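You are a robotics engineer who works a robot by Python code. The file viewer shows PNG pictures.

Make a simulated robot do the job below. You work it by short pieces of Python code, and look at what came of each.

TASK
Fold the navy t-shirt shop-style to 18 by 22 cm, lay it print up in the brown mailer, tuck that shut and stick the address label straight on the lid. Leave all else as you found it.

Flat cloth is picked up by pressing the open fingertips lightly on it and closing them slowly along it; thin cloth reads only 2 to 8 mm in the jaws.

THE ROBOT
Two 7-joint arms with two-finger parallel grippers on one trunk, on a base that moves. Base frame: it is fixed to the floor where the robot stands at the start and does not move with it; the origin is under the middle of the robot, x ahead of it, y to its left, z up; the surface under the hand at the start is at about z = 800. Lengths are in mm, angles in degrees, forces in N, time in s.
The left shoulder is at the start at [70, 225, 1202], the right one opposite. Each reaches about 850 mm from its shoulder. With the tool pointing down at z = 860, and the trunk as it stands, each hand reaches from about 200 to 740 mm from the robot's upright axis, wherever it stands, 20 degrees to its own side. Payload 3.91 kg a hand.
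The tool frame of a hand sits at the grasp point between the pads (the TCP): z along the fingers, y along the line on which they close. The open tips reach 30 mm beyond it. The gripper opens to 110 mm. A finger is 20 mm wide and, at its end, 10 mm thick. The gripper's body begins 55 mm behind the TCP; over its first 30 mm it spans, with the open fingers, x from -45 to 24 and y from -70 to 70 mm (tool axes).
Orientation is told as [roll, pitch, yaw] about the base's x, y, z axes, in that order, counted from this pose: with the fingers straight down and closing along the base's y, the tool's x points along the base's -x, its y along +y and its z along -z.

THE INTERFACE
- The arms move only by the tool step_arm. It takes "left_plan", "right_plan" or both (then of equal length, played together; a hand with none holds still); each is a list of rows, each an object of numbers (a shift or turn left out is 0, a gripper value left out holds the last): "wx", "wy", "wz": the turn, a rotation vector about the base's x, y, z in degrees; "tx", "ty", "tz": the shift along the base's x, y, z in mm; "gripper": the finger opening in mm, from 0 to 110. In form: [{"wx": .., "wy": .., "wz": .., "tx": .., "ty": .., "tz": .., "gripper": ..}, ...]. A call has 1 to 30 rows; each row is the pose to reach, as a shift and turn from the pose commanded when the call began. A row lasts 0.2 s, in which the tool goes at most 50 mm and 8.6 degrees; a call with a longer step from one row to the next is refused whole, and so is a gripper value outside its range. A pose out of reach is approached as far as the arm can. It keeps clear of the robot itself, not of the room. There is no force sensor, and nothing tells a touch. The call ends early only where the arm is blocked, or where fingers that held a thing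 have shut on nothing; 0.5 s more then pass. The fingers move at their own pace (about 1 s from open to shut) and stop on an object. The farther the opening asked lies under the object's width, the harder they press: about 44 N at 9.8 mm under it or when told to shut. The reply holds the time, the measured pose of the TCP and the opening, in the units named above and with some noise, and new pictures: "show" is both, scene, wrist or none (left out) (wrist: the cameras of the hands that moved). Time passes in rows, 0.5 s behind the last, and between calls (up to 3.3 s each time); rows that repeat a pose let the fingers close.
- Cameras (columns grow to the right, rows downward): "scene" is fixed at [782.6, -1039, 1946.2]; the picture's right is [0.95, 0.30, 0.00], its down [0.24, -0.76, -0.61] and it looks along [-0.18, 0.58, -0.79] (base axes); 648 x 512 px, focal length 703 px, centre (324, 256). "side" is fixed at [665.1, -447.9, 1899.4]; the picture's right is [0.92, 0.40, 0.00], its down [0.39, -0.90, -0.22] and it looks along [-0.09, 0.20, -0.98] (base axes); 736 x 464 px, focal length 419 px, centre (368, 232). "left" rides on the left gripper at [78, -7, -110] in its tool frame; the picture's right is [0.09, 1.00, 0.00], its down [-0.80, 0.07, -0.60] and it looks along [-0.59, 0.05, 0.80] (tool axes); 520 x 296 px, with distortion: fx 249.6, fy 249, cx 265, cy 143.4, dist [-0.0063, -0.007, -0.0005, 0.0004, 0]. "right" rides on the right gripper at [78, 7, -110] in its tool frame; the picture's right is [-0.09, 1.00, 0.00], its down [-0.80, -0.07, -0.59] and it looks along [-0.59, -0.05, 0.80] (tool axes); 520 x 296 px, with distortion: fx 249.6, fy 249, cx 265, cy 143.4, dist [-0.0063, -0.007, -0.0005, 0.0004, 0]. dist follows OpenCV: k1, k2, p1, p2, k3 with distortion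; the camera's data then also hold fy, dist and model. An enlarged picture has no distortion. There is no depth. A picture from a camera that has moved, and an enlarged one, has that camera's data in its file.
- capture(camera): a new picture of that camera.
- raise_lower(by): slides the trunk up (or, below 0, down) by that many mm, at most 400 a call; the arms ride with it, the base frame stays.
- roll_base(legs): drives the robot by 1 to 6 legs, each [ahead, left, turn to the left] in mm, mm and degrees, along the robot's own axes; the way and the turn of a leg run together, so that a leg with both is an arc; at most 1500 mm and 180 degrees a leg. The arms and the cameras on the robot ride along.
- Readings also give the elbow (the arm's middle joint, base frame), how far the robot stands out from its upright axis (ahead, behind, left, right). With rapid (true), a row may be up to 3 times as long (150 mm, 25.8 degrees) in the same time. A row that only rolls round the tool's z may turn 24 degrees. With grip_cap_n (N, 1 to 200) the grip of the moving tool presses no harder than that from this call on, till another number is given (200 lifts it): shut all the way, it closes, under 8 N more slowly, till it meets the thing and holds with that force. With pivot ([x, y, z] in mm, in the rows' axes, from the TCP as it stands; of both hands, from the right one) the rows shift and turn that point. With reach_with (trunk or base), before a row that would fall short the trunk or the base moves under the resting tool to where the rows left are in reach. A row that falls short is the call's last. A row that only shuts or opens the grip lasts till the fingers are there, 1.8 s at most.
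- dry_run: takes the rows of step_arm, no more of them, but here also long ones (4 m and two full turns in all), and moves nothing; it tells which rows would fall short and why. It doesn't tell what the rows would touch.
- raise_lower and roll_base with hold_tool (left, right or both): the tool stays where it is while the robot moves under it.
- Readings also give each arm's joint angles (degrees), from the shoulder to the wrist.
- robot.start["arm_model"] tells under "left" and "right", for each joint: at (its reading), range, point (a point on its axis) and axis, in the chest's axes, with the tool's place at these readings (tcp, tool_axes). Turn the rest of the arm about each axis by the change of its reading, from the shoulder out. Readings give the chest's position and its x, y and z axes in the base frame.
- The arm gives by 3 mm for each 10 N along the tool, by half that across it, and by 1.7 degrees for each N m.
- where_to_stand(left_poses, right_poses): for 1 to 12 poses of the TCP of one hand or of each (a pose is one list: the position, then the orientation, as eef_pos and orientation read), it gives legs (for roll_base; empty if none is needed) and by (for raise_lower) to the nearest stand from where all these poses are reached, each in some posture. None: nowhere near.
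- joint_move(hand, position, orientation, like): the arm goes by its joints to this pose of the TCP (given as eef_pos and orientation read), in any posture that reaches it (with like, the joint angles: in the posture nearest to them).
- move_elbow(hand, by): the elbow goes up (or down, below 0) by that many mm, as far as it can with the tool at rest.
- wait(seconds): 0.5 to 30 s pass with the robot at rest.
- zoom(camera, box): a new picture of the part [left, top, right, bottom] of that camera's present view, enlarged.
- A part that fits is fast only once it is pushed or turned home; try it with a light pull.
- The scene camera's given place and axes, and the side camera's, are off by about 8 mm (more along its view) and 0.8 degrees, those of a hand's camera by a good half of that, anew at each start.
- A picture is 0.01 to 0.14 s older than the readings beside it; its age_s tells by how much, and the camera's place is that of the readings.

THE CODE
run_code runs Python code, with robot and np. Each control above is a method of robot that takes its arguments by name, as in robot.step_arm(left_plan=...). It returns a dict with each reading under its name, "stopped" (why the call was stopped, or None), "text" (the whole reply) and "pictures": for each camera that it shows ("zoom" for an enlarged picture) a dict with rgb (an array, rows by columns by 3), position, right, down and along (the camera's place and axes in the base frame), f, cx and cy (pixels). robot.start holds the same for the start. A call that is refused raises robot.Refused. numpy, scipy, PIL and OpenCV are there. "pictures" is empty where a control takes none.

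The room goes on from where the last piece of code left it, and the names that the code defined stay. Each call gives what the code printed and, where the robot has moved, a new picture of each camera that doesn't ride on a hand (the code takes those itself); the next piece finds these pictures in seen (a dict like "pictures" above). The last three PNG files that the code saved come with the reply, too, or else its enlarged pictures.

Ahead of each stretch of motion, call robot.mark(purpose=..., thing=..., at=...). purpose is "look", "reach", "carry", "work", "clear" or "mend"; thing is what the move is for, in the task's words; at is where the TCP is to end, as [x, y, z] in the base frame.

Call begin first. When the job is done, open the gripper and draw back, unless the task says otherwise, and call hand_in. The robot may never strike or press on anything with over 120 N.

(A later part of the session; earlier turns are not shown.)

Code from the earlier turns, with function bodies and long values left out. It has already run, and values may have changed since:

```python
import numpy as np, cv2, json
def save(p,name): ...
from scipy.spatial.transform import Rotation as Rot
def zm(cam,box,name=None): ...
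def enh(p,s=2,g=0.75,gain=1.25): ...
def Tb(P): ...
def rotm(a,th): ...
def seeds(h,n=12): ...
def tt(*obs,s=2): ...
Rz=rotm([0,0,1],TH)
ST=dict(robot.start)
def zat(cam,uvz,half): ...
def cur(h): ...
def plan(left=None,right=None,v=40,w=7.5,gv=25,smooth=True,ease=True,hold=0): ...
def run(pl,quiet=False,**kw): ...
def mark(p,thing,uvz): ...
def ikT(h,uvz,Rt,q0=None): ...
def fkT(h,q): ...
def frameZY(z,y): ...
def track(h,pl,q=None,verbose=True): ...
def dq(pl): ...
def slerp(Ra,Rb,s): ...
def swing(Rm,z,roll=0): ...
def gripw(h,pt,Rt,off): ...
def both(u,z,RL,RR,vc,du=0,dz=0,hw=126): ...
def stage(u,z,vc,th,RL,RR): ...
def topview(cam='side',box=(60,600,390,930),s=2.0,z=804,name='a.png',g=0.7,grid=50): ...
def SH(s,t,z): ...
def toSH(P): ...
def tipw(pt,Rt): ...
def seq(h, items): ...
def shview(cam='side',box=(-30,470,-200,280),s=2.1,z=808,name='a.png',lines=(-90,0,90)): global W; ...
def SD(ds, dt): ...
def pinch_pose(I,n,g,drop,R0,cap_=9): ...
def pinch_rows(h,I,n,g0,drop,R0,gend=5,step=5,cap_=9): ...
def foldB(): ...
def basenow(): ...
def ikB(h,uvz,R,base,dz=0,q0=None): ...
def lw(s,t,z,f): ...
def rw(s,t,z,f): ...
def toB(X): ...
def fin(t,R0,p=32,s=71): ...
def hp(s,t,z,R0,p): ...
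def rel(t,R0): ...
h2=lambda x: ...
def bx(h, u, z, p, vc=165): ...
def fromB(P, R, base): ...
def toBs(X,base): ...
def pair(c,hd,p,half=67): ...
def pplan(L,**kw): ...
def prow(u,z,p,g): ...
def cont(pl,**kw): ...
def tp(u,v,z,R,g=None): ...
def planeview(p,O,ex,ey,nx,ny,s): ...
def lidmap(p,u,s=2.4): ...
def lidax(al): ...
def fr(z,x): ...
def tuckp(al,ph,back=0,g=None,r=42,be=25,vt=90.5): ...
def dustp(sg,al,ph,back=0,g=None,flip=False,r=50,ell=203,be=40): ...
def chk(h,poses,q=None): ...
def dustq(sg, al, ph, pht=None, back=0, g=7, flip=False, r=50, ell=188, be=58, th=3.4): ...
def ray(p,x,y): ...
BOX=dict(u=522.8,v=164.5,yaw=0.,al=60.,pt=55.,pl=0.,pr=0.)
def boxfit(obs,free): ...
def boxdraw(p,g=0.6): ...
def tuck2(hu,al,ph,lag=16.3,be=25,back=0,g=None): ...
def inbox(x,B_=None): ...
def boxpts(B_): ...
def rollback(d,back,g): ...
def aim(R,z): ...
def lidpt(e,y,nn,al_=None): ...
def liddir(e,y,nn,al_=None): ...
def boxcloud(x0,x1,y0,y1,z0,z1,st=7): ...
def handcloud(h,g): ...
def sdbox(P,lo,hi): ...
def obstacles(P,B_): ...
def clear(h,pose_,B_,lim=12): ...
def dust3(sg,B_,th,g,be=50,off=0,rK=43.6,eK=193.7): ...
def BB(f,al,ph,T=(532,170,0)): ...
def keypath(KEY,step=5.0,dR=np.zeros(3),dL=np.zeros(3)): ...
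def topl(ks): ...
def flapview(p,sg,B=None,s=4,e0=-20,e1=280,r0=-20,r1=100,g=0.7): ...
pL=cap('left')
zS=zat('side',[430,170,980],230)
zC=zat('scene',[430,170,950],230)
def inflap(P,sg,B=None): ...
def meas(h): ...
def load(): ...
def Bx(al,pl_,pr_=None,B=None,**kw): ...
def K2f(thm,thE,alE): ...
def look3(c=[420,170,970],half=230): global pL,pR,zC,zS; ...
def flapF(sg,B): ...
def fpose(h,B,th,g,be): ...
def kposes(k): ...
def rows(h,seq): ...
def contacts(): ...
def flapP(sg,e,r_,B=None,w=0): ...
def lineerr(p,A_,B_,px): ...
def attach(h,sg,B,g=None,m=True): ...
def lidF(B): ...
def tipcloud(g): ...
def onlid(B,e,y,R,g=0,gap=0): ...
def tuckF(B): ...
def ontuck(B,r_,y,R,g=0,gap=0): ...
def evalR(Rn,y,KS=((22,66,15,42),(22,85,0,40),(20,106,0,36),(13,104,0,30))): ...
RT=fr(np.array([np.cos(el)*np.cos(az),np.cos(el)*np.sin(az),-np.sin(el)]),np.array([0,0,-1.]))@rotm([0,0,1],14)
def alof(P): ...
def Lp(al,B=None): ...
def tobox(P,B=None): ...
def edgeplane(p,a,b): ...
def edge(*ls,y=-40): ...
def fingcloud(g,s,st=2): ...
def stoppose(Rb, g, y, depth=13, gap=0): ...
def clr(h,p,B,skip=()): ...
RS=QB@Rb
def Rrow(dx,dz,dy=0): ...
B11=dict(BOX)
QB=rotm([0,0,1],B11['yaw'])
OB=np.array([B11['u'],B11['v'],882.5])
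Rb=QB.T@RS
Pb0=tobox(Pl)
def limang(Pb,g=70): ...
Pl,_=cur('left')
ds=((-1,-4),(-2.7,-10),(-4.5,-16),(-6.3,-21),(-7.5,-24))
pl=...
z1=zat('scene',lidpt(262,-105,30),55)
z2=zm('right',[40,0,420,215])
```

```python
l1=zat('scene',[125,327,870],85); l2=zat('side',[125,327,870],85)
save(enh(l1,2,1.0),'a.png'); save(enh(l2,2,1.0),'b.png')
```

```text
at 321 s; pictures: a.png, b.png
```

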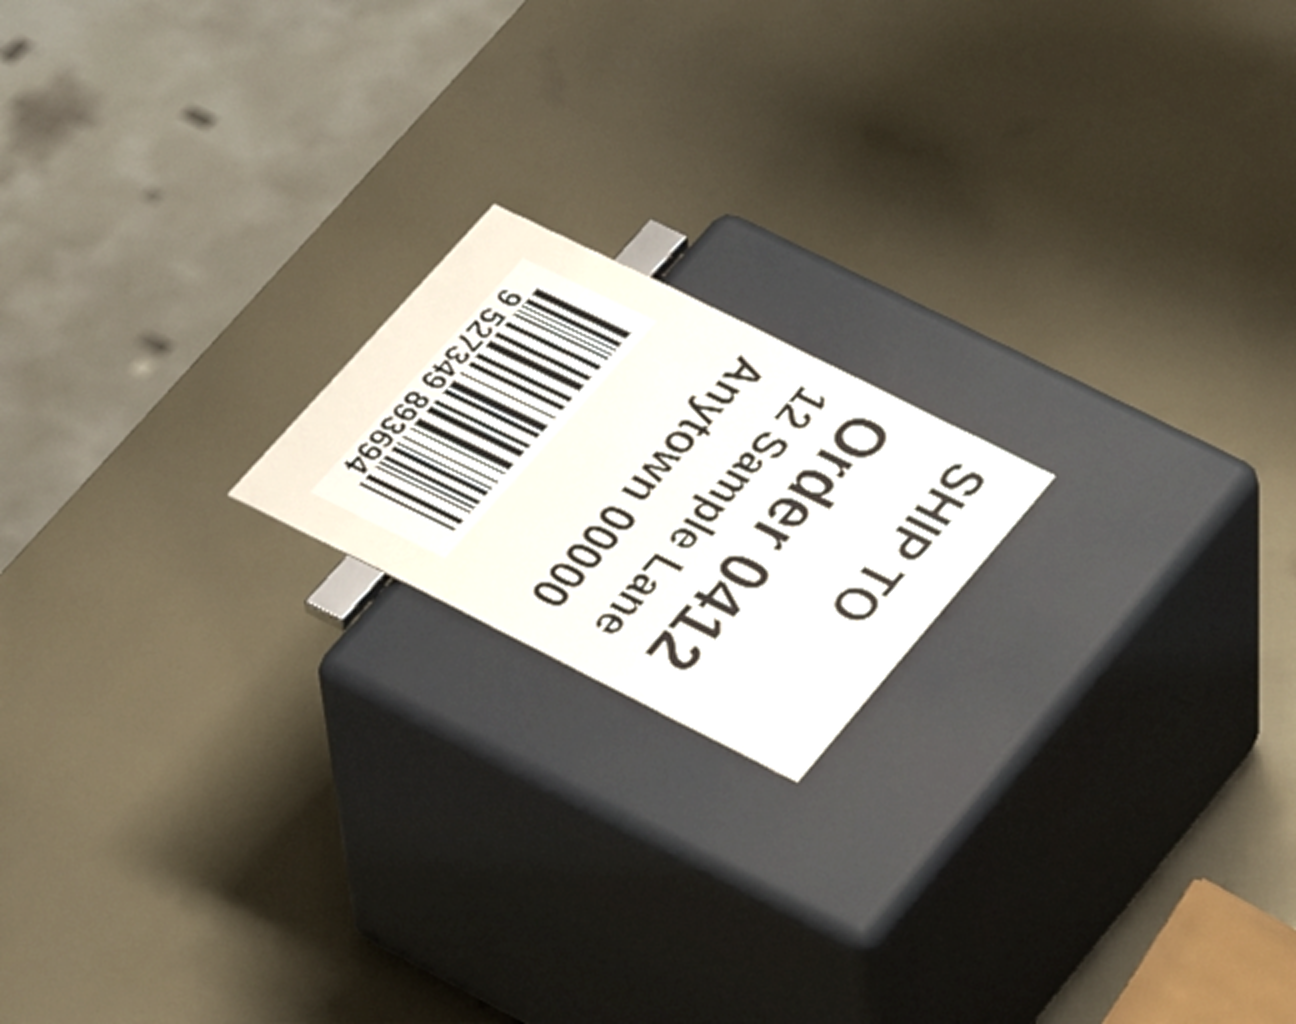

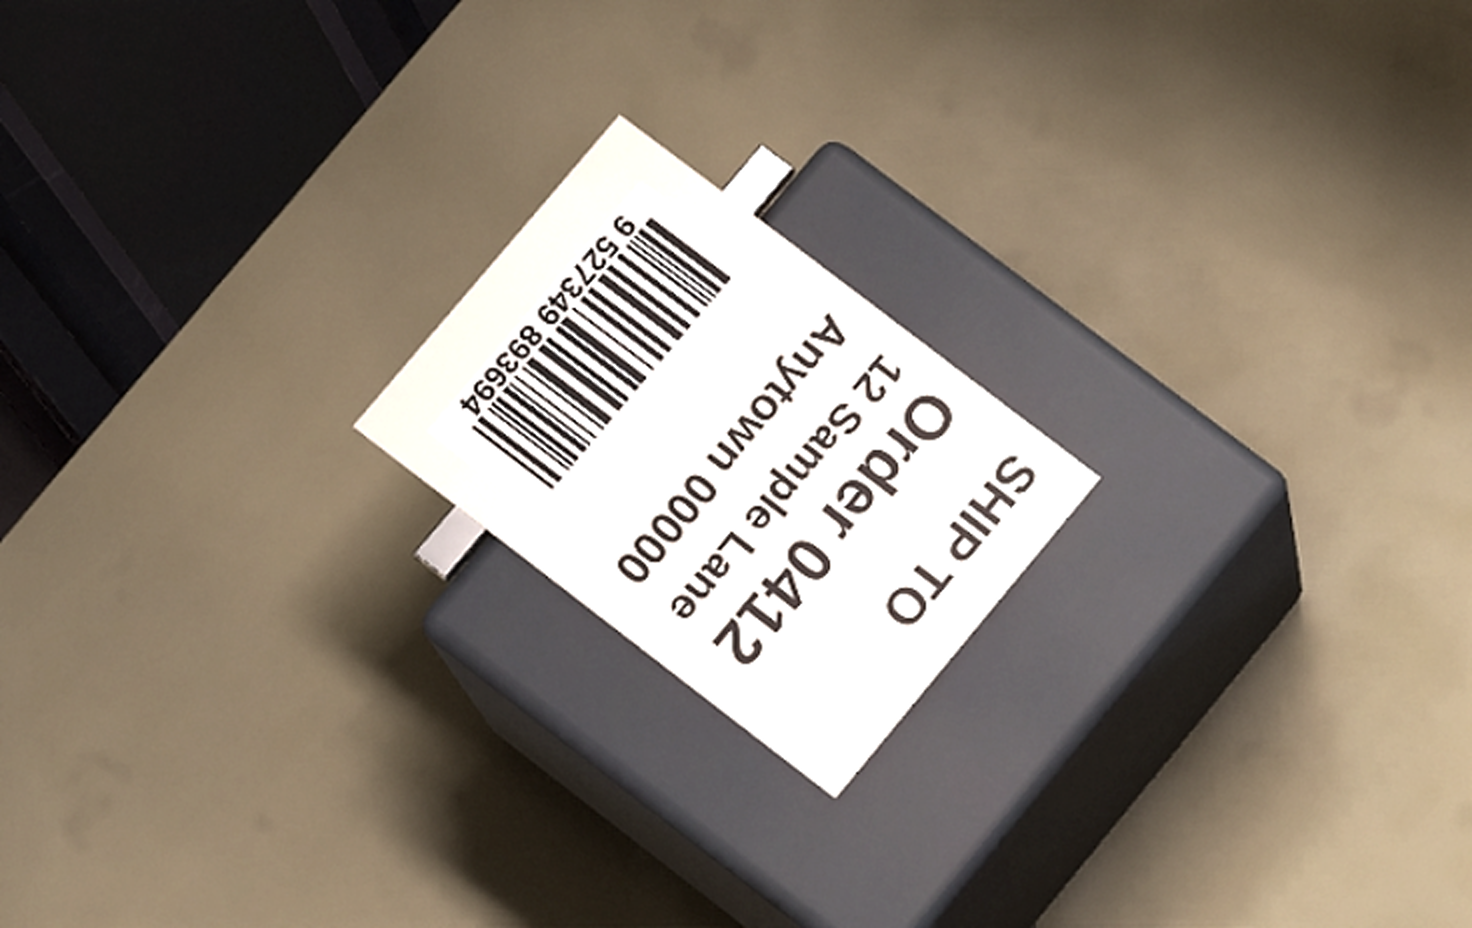

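```python
az,el=np.radians([42,38]); RP=fr(np.array([np.cos(el)*np.cos(az),np.cos(el)*np.sin(az),-np.sin(el)]),np.array([0,0,-1.]))@rotm([0,0,1],8)
B12=dict(B11,al=12,pt=96,u=538.5); PR0,_=cur('right'); Pl,_=cur('left')
def Rl_(al,gap=0): return onlid(dict(B12,al=al),236,-8,RP,0,gap)
tipn=PR0+30*RT[:,2]
w1=tp(*(tipn+QB@[-15,0,4]),slerp(RT,RP,0.1),0); w2=tp(*(tipn+QB@[-17,3,38]),slerp(RT,RP,0.6),0); w3=Rl_(12,20); w3=(w3[0]+QB@[-12,0,0],RP,0)
pl=plan(right=[w1,w2,w3,Rl_(12,5)],left=[(Pl+[0,0,-1.5],RS,70)]*4,v=22,w=6)
dn=[Rl_(a) for a in (10.5,8,5.5,3.2,1.5,0.3)]
pl['right']+=seq('right',dn); pl['left']+=[pl['left'][-1]]*len(dn)
for i,(P_,R_,g) in enumerate(pl['right'][:-len(dn)]): print(Tb(P_).round(),clear('right',(Tb(P_),Rz.T@R_,g),B12,15))
print(clear('right',dn[-1],dict(B12,al=0,pt=90),25)); s_=dq(pl); print(s_); o=track('right',pl)
```

```text
[241. 120. 911.] fing-wall:13 fing-tuck:7
[237. 120. 924.] fing-tuck:13
[237. 122. 945.] fing-lid:15 fing-tuck:15
[243. 125. 962.] 
[262. 129. 971.] fing-lid:6 fing-tuck:8
[281. 133. 978.] 
[294. 134. 972.] fing-lid:11
[294. 134. 964.] fing-lid:4 fing-tuck:13
fing-wall:17 fing-lid:0 fing-tuck:12
14: every row is in reach
0 [ 41.  86. -87. 128.  14.   9.  70.] 0 [-160. -156. 1153.]
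2 [ 48.  92. -79. 135.  -6.   4.  76.] 0 [-176. -155. 1178.]
4 [ 57.  86. -71. 134. -26.   0.  85.] 0 [-148. -159. 1164.]
6 [ 61.  76. -68. 127. -37.  -1.  87.] 0 [-102. -159. 1144.]
7 [ 60.  76. -69. 127. -36.  -2.  86.] 0 [-101. -158. 1142.]
9 [ 57.  76. -71. 126. -33.  -2.  83.] 0 [-105. -158. 1138.]
11 [ 55.  76. -73. 125. -30.  -3.  80.] 0 [-105. -157. 1134.]
13 [ 54.  75. -74. 124. -28.  -3.  78.] 0 [-105. -157. 1131.]
at 321 s; pictures: scene, side
```

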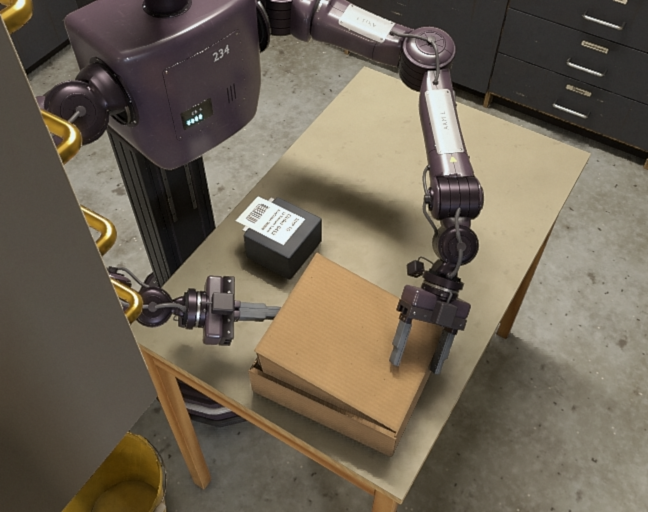

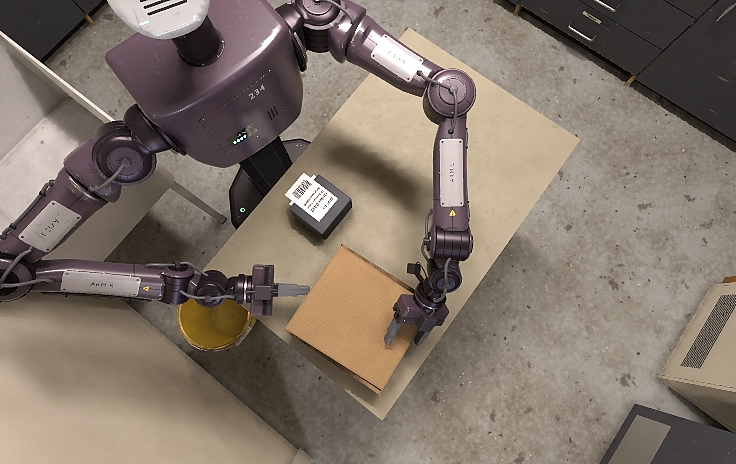

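```python
w2=tp(*(tipn+QB@[-18,3,44]),slerp(RT,RP,0.6),0); w3=Rl_(12,28); w3=(w3[0]+QB@[-14,0,0],RP,0)
pl=plan(right=[w1,w2,w3,Rl_(12,12)],left=[(Pl+[0,0,-1.5],RS,70)]*4,v=24,w=6)
for i,(P_,R_,g) in enumerate(pl['right']): print(Tb(P_).round(),clear('right',(Tb(P_),Rz.T@R_,g),dict(B12,al=13.5),15))
mark('reach','lid of the mailer',Rl_(12,12)[0]); run(pl); BOX.update(B12); look3([400,170,900],200)
z1=zat('scene',lidpt(262,-105,30),55); save(enh(z1,2,0.8),'a.png')
```

```text
[241. 120. 911.] fing-wall:14 fing-tuck:8
[237. 120. 926.] fing-tuck:14
[237. 122. 949.] 
[241. 125. 968.] 
[260. 129. 979.] fing-lid:8 fing-tuck:10
[281. 133. 986.] 
[295. 134. 979.] fing-lid:12
[296. 135. 971.] fing-lid:5 fing-tuck:13
left uvz [515.  198.9 901.7] rpy [-34.9 -37.2 -32.8] grip 70.4 q [ 83.  24. -99.  66. -31.  18. 109.]
right uvz [297.  136.9 970.8] rpy [ 10.3 -51.5  29.3] grip 0.0 q [ 63.  76. -70. 128. -37.  -1.  87.]
t 322.8 stopped None base [-129.2  375.5] -14.1 chest z 1181.3
at 323 s; pictures: scene, side, b.png, c.png, a.png
```

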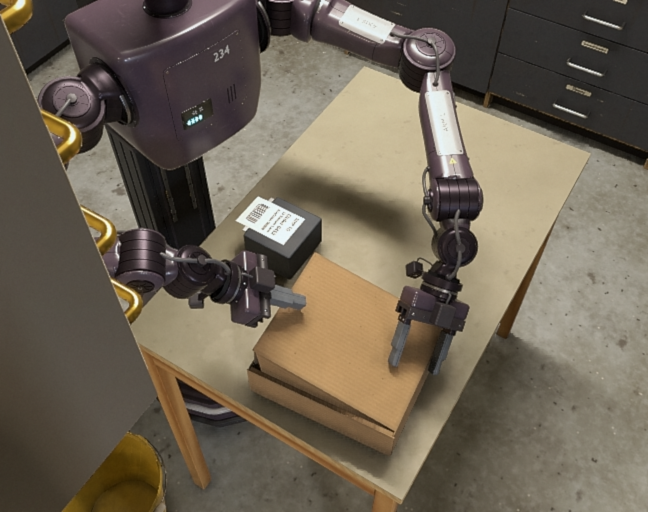

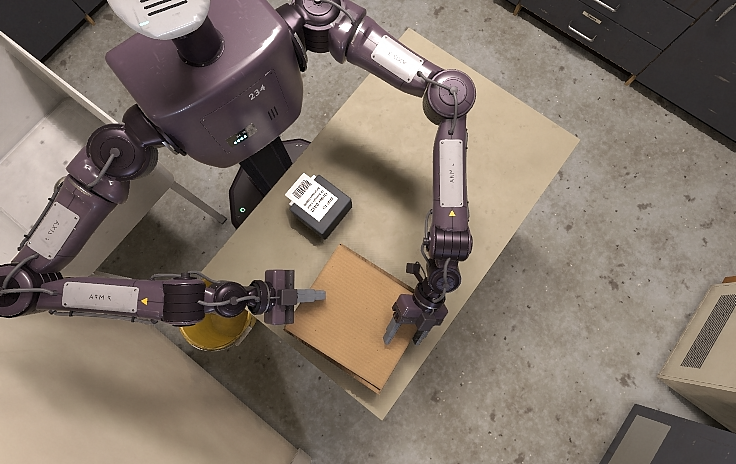

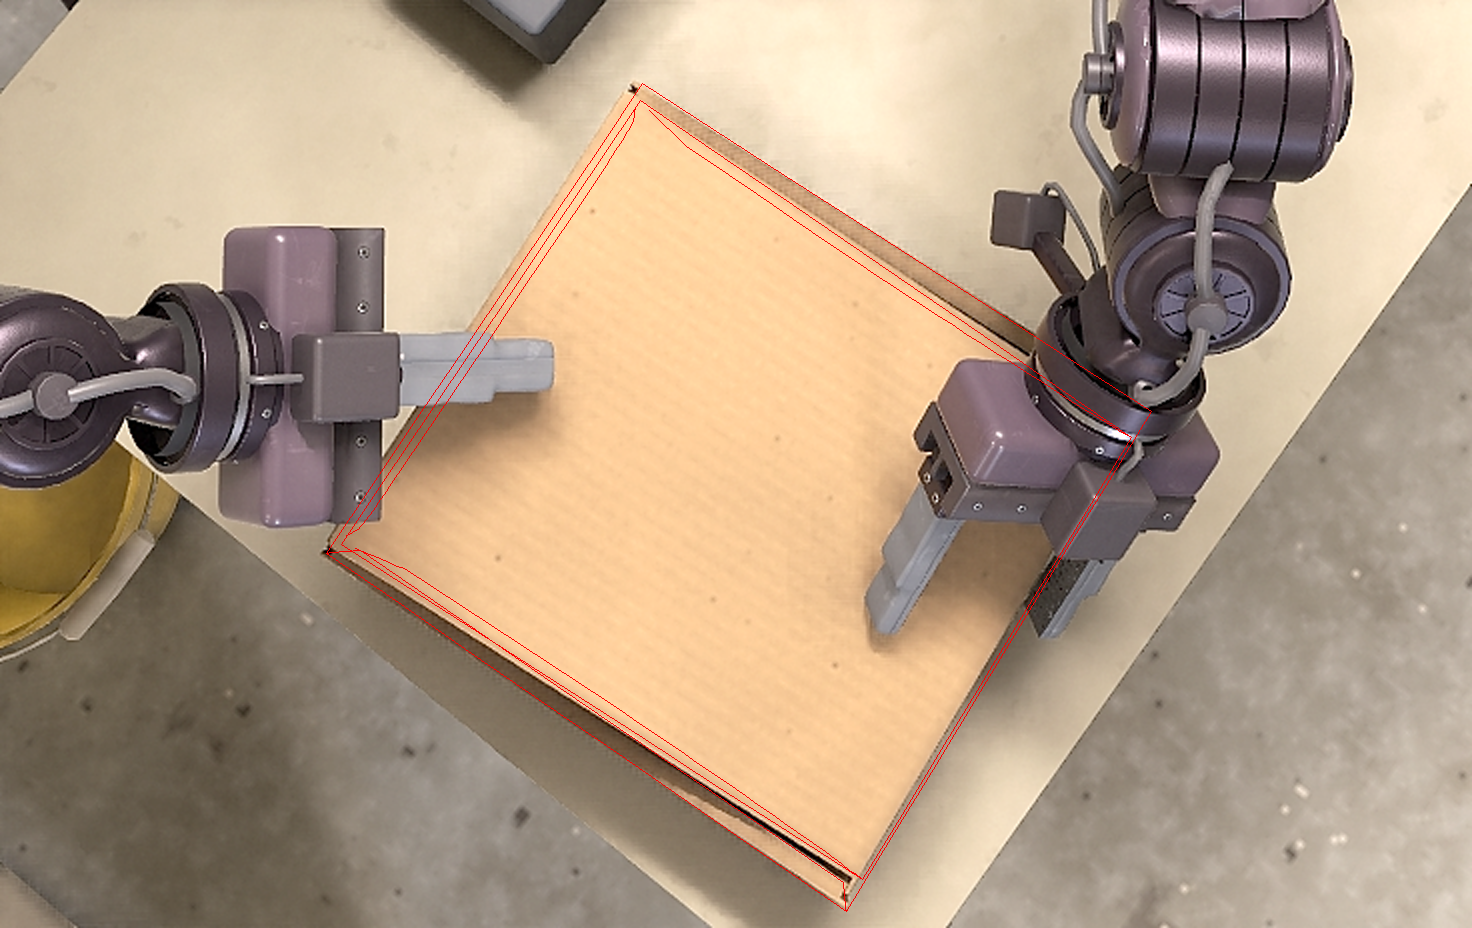

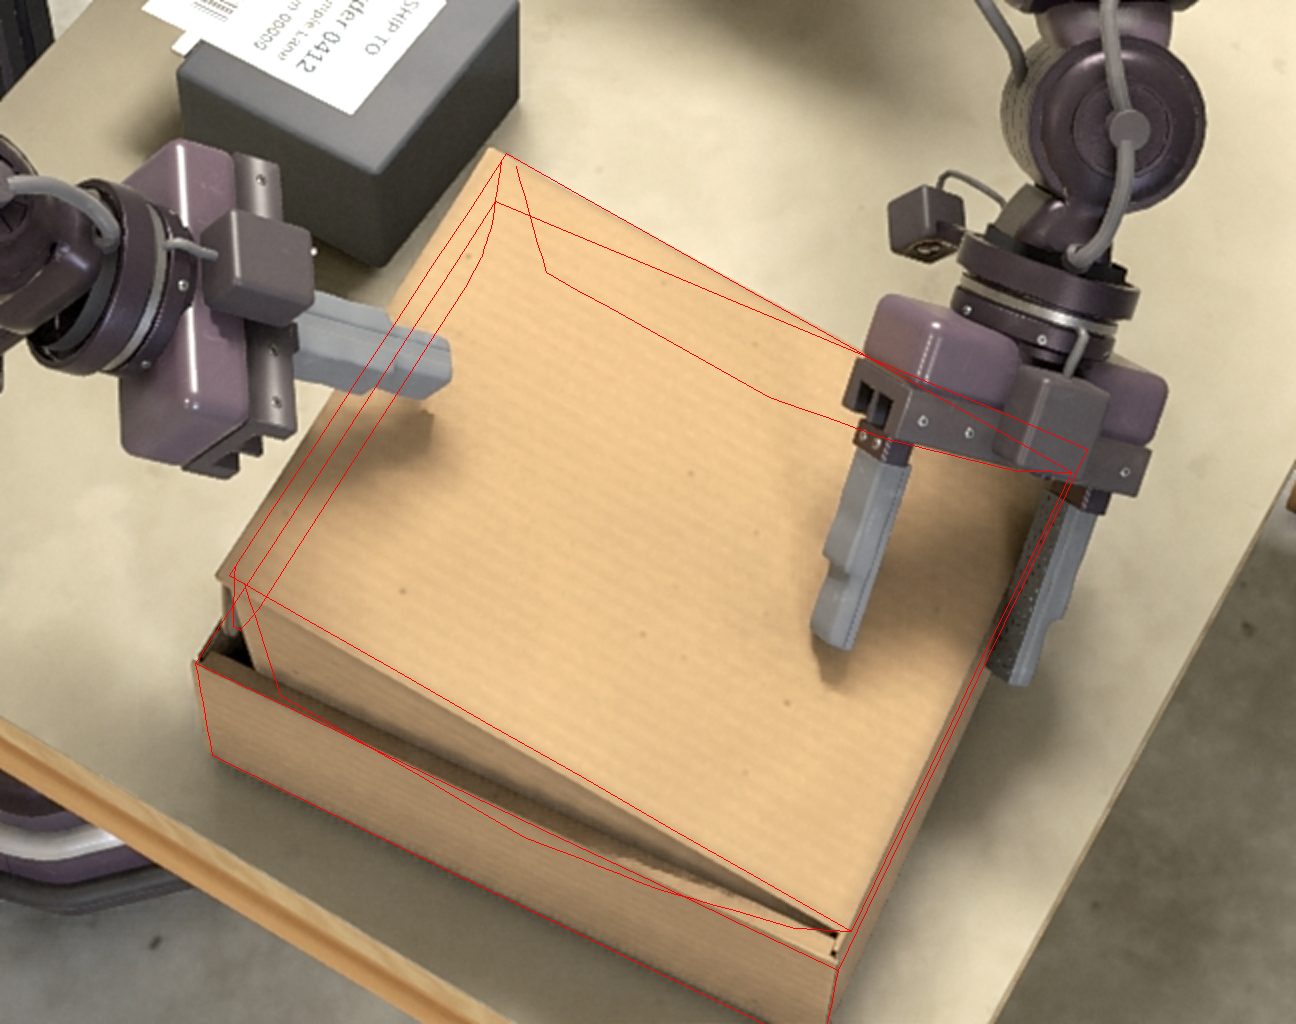

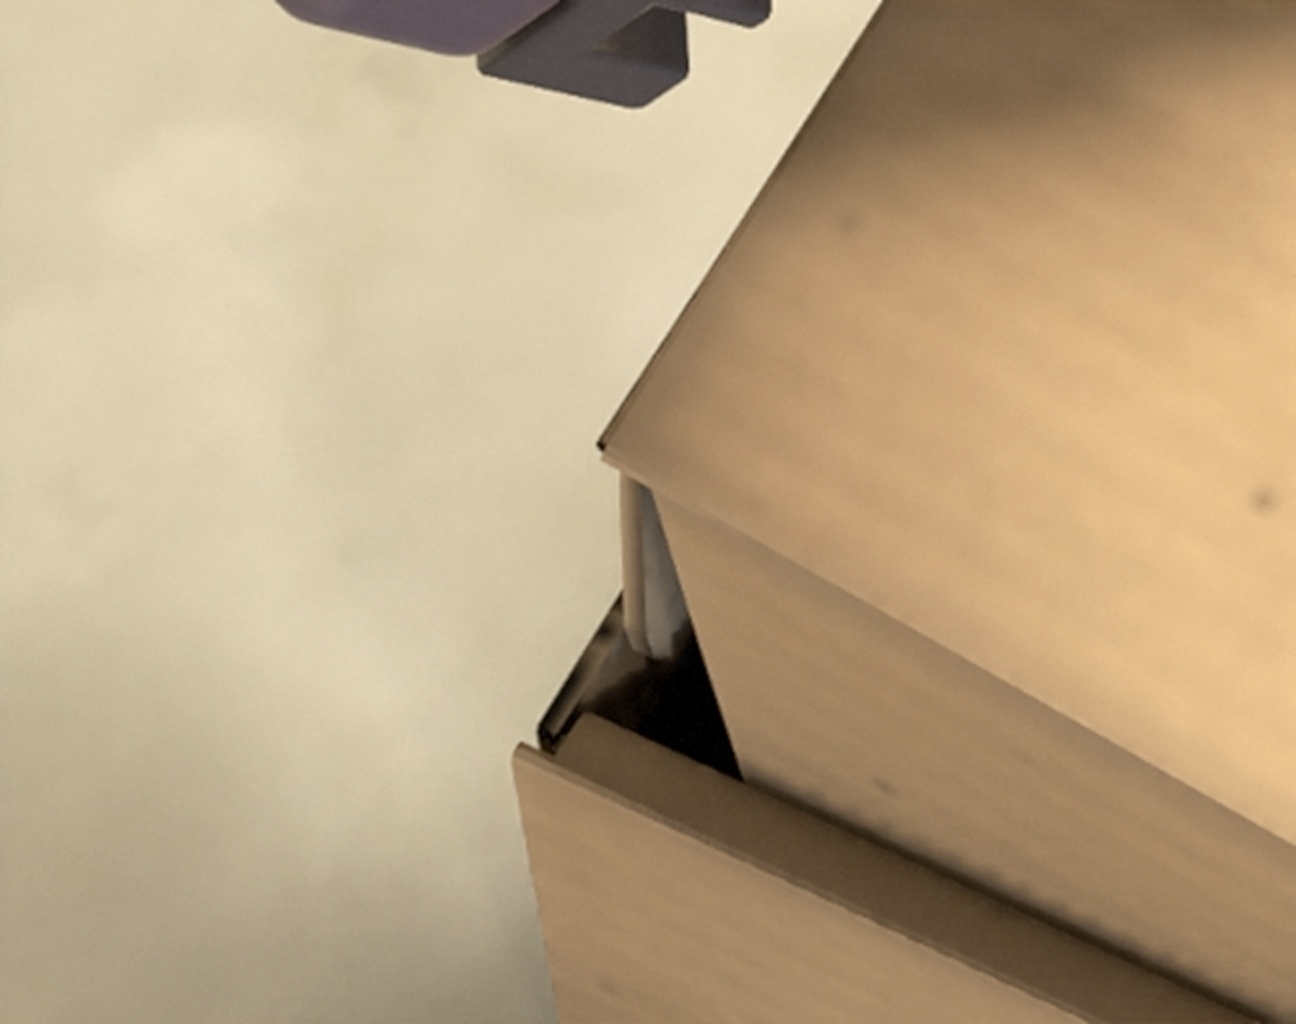

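```python
B12.update(u=535.3,v=175)
dn=[Rl_(a) for a in (12,9.5,7,4.5,2.5,1.0,0.0)]
mark('work','lid of the mailer',dn[-1][0]); run({'right':seq('right',dn)}); BOX.update(B12,al=0,pt=90); look3([400,170,880],200)
print((meas('right')[0]-cur('right')[0]).round(1),np.degrees(Rot.from_matrix(meas('right')[1]@cur('right')[1].T).as_rotvec()).round(1))
z1=zat('scene',lidpt(262,-105,10),55); z2=zm('right',[40,0,480,250]); save(np.vstack([cv2.resize(enh(z1,2,0.8),(1040,822)),enh(z2,2,0.7)]),'a.png')
```

```text
!! right off by [ 0.9  2.9 -0.1] 0.4
left uvz [515.3 198.9 901.2] rpy [-34.7 -37.2 -32.9] grip 70.2 q [ 83.  24. -99.  66. -31.  18. 109.]
right uvz [283.9 136.4 910.2] rpy [ 10.3 -51.5  29.3] grip 0.0 q [ 54.  76. -75. 126. -27.  -4.  78.]
t 324.5 stopped None base [-129.2  375.5] -14.1 chest z 1181.3
[ 0.9  2.9 -0.1] [ 0.2 -0.1  0.3]
at 325 s; pictures: scene, side, b.png, c.png, a.png
```

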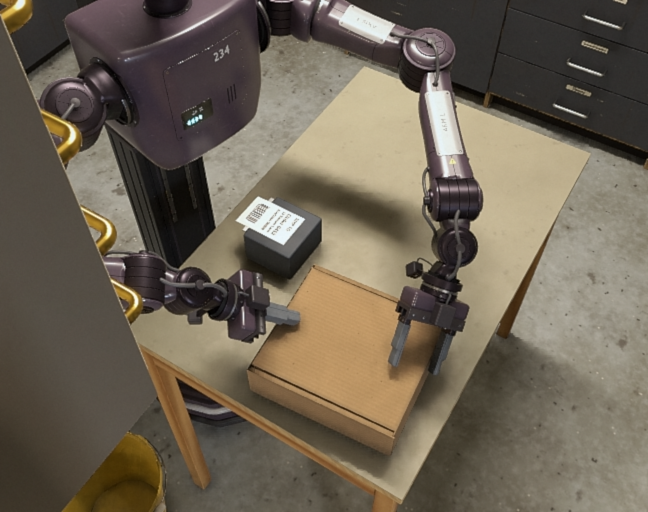

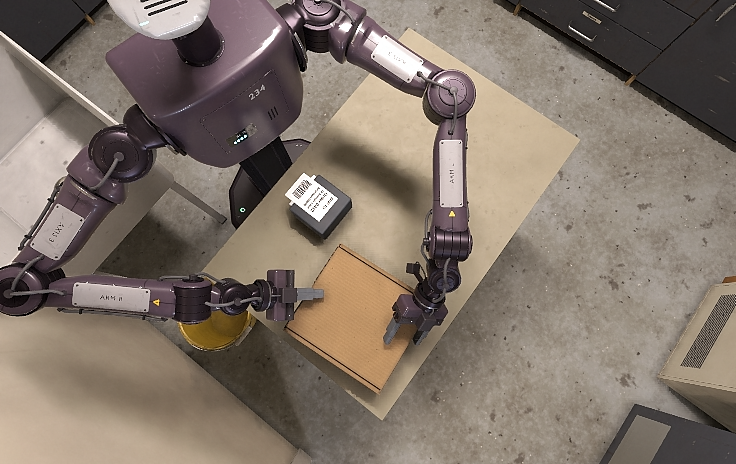

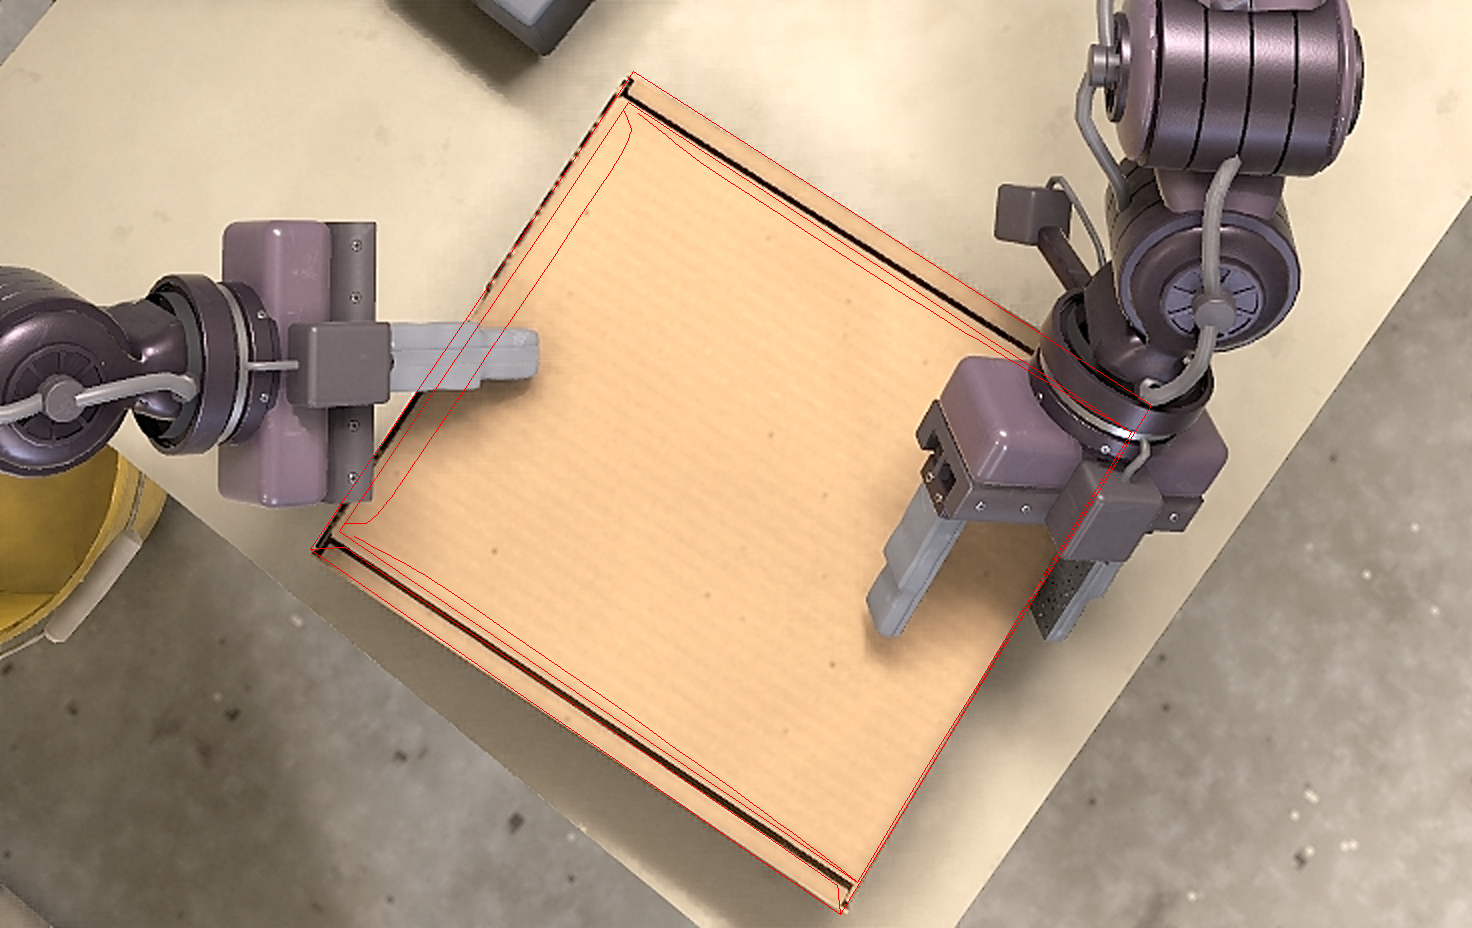

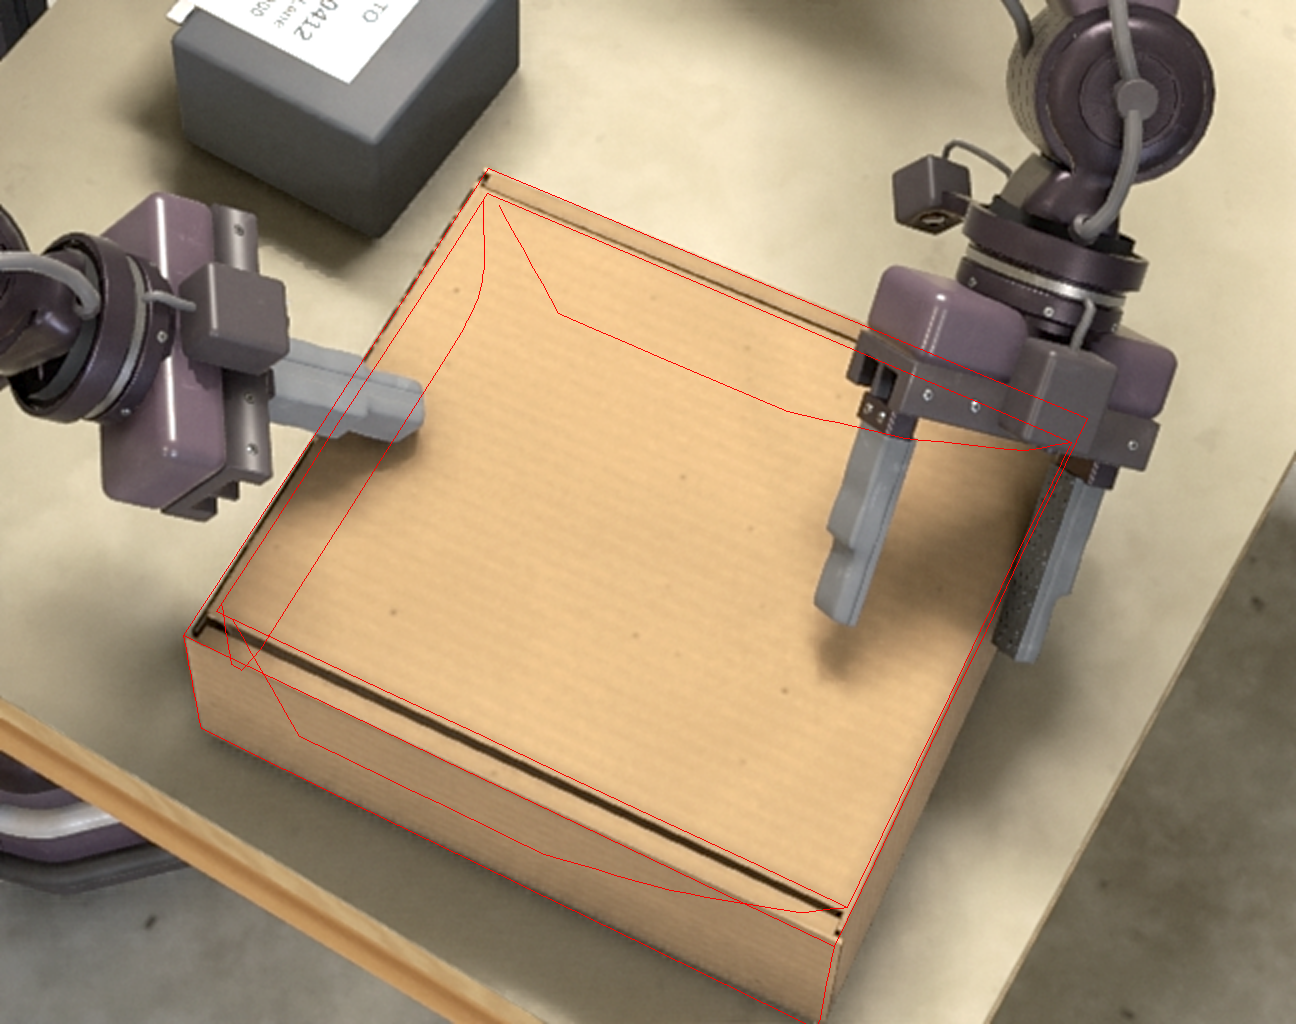

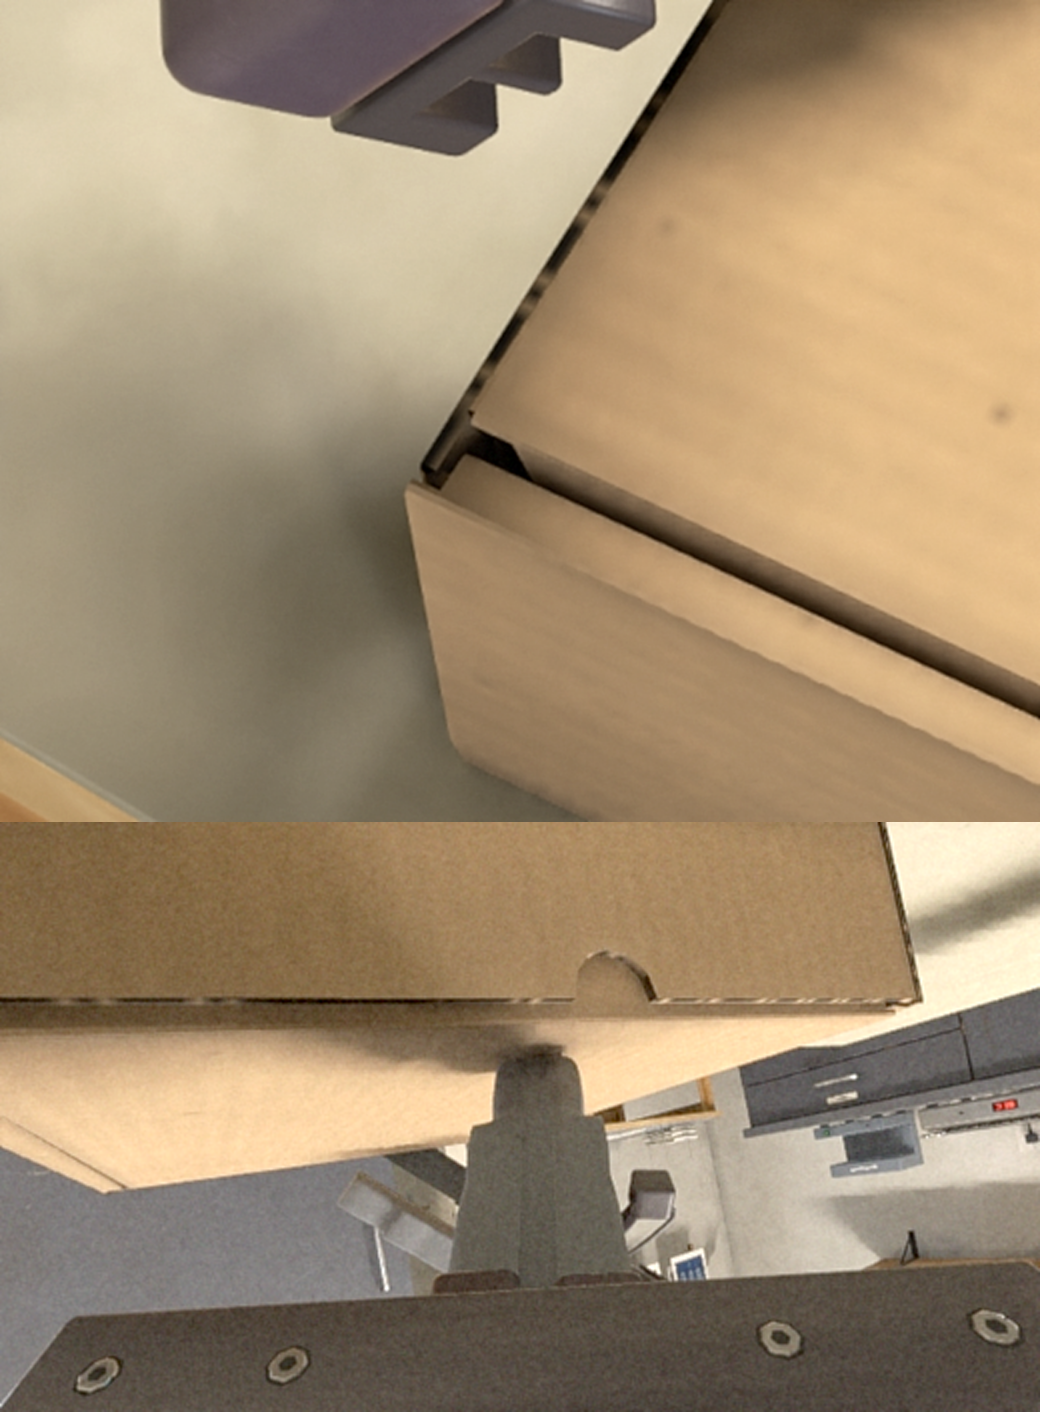

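```python
print('wall',edge((z1,(423*1296/1040,466*1024/822),(716*1296/1040,0)),(z2,(0,176),(560,178)),y=-60))
print('lid edge',edge((z1,(474*1296/1040,412*1024/822),(729*1296/1040,0)),(z2,(0,207),(480,200)),y=-60))
P_,R_=cur('right'); mark('work','lid of the mailer',P_+[0,0,-5]); run({'right':seq('right',[(P_+[0,0,-3],R_),(P_+[0,0,-5],R_)])})
print((meas('right')[0]-cur('right')[0]).round(1),np.degrees(Rot.from_matrix(meas('right')[1]@cur('right')[1].T).as_rotvec()).round(1))
z1=zat('scene',lidpt(262,-105,10),55); z2=zm('right',[40,0,480,250]); save(np.vstack([cv2.resize(enh(z1,2,0.8),(1040,822)),enh(z2,2,0.7)]),'a.png')
```

```text
wall (array([-267.8,   -2.6]), array([ 0., -0.]))
lid edge (array([-265. ,    0.6]), array([0., 0.]))
left uvz [515.2 198.8 901.2] rpy [-34.7 -37.2 -32.9] grip 70.2 q [ 83.  24. -99.  66. -31.  18. 109.]
right uvz [284.2 136.  905. ] rpy [ 10.3 -51.6  29.3] grip 0.0 q [ 54.  76. -75. 125. -26.  -4.  77.]
t 325.2 stopped None base [-129.2  375.5] -14.1 chest z 1181.3
[ 1.2  2.5 -0.3] [ 0.3 -0.2  0.3]
at 325 s; pictures: scene, side, a.png
```

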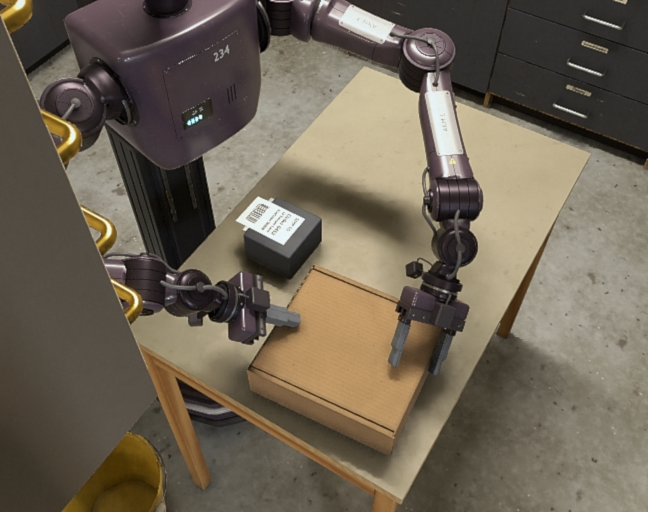

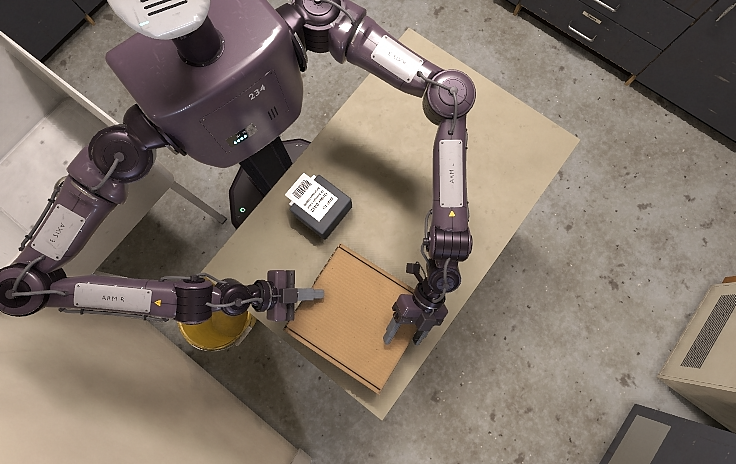

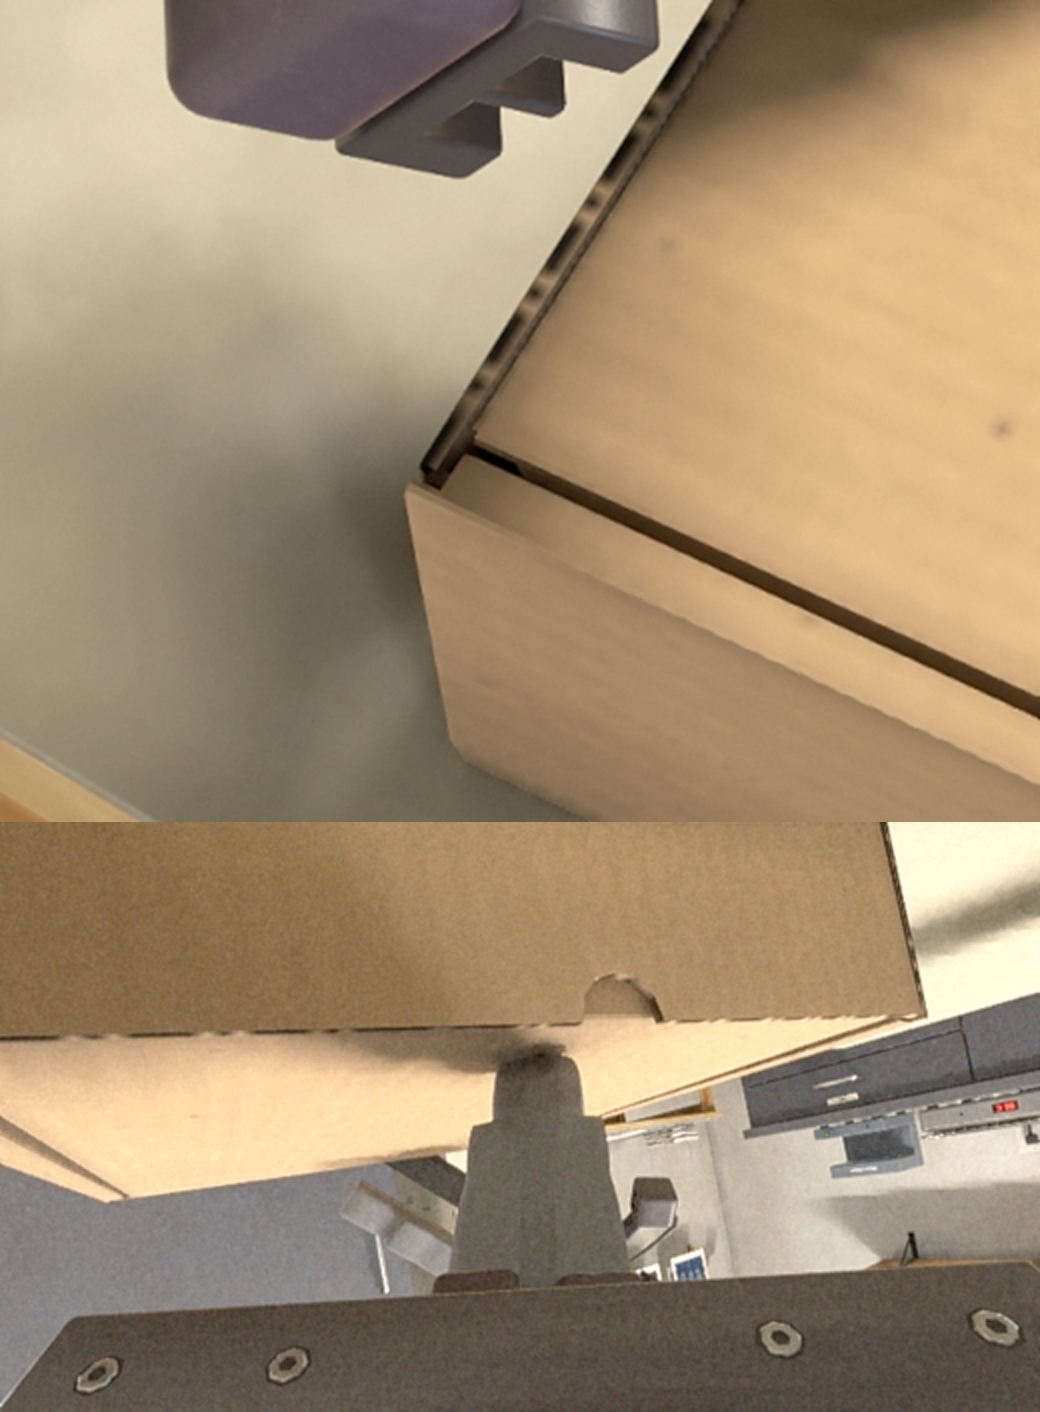

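```python
LC={'nL':tt((l1,494,204),(l2,620,115)),'nR':tt((l1,228,494),(l2,353,426)),'fL':tt((l1,1056,477),(l2,1101,477)),'fR':tt((l1,797,783),(l2,836,798))}
print(LC)
print('bar',tt((l1,652,220),(l2,762,145)),tt((l1,305,603),(l2,414,554)),tt((l1,688,237),(l2,794,168)),tt((l1,343,622),(l2,445,578)))
def RE(az,el,side):
    a,e=np.radians([az,el]); z=np.array([np.cos(e)*np.cos(a),np.cos(e)*np.sin(a),-np.sin(e)]); return fr(z,side*np.array([-np.sin(a),np.cos(a),0]))
```

```text
{'nL': (array([ 67.6, 365.2, 876.6]), [0.0, 0.0]), 'nR': (array([ 66.8, 289.4, 876.5]), [0.1, 0.1]), 'fL': (array([181.3, 364.4, 876.3]), [0.0, 0.0]), 'fR': (array([180.5, 288.3, 876.3]), [0.0, 0.0])}
bar (array([ 92.1, 376.7, 876. ]), [0.1, 0.1]) (array([ 90.9, 277.5, 875.8]), [0.1, 0.1]) (array([ 99.5, 376.8, 875.9]), [0.0, 0.0]) (array([ 98.4, 277.5, 875.8]), [0.2, 0.2])
at 325 s; pictures: none, as the robot has not moved
```

```python
def allik(h,P,R,n=14,base=None):
    sols=[]
    for s in [np.array(ST[h+'_joint angles'])]+seeds(h,n):
        q,e=ikT(h,P,R,s) if base is None else ikB(h,P,R,base,0,s)
        if e<1: sols.append(q)
    return sols
for h,azs in(('left',(0,-15,-30)),('right',(0,15,30))):
    q0=np.array(ST[h+'_joint angles'])
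    for az in azs:
        for side in(1,-1):
            R=RE(az,10,side); P=tipw([85,327,876.5],R); S=allik(h,P,R); S.sort(key=lambda q:np.abs(q-q0).sum())
            R2=RE(az+4.5,16,side); P2=tipw([352,161,896],R2); r2=ikT(h,P2,R2,S[0]) if S else None
            print(h,az,side,len(S),(S[0].round(),fkT(h,S[0])[2][[3,5]].round().tolist(),r2[0].round(),round(r2[1])) if S else '')
```

```text
left 0 1 5 (array([-46.,   2., -76., 109.,  81.,  33., -99.]), [[-213.0, 618.0, 968.0], [-132.0, 327.0, 915.0]], array([   9.,  -20.,  -64.,   80.,   81.,  -16., -100.]), 23)
left 0 -1 2 (array([-46.,   2., -76., 109.,  81.,  33.,  81.]), [[-213.0, 618.0, 968.0], [-132.0, 327.0, 915.0]], array([  9., -20., -64.,  80.,  81., -16.,  80.]), 23)
left -15 1 3 (array([ -34.,   18.,  -86.,  118.,   81.,   22., -101.]), [[-146.0, 688.0, 940.0], [-124.0, 383.0, 915.0]], array([  -3.,  -19.,  -56.,   92.,   64.,  -12., -111.]), 0)
left -15 -1 4 (array([-34.,  18., -86., 118.,  81.,  22.,  79.]), [[-146.0, 688.0, 940.0], [-124.0, 383.0, 915.0]], array([ -3., -19., -56.,  92.,  64., -12.,  69.]), 0)
left -30 1 2 (array([-19.,  33., -99., 126.,  81.,  13., -99.]), [[-56.0, 738.0, 933.0], [-103.0, 435.0, 915.0]], array([ 11.,   3., -67., 102.,  59., -33., -96.]), 0)
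left -30 -1 5 (array([-19.,  33., -99., 126.,  81.,  13.,  80.]), [[-58.0, 739.0, 934.0], [-103.0, 435.0, 915.0]], array([ 10.,   3., -66., 102.,  58., -33.,  84.]), 0)
right 0 1 3 (array([-21.,  29., -97., 123.,  81.,  13.,  79.]), [[-242.0, 41.0, 929.0], [-132.0, 327.0, 915.0]], array([ 17.,  53., -65., 125.,  35., -34., 126.]), 0)
right 0 -1 6 (array([ -37.,   29.,  -82.,  125.,   66.,   19., -104.]), [[-300.0, 54.0, 962.0], [-132.0, 327.0, 915.0]], array([  0.,  45., -46., 125.,  26., -32., -62.]), 0)
right 15 1 5 (array([  -6.,   42., -108.,  131.,   75.,    7.,   84.]), [[-189.0, -34.0, 948.0], [-124.0, 271.0, 915.0]], array([ 38.,  66., -81., 123.,  21., -20., 146.]), 0)
right 15 -1 7 (array([ -35.,   43.,  -77.,  133.,   52.,   14., -101.]), [[-285.0, -16.0, 990.0], [-124.0, 271.0, 915.0]], array([  7.,  59., -45., 123.,   7., -18., -43.]), 0)
right 30 1 5 (array([-11.,  58., -93., 137.,  49.,   8.,  89.]), [[-206.0, -90.0, 1011.0], [-103.0, 219.0, 915.0]], array([ 30.,  68., -64., 117.,   2.,   0., 147.]), 0)
right 30 -1 8 (array([-21.,  58., -82., 137.,  43.,   9., -92.]), [[-231.0, -83.0, 1018.0], [-103.0, 219.0, 915.0]], array([ 20.,  66., -53., 117.,  -2.,   0., -35.]), 0)
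at 325 s; pictures: none, as the robot has not moved
```

```python
P_,R_=cur('right'); mark('clear','lid of the mailer',P_+[-14,0,24])
run({'right':seq('right',[(P_+[-1,0,9],R_),(P_+[-14,0,24],R_)])})
z1=zat('scene',lidpt(262,-105,10),55); z2=zm('right',[40,0,480,250]); save(np.vstack([cv2.resize(enh(z1,2,0.8),(1040,822)),enh(z2,2,0.7)]),'a.png')
```

```text
left uvz [515.  199.  901.5] rpy [-34.7 -37.2 -32.9] grip 70.2 q [ 83.  24. -99.  66. -31.  18. 109.]
right uvz [269.4 135.9 929. ] rpy [ 10.3 -51.4  29.3] grip 0.0 q [ 55.  80. -73. 130. -28.  -3.  80.]
t 326.1 stopped None base [-129.2  375.5] -14.1 chest z 1181.3
at 326 s; pictures: scene, side, a.png
```

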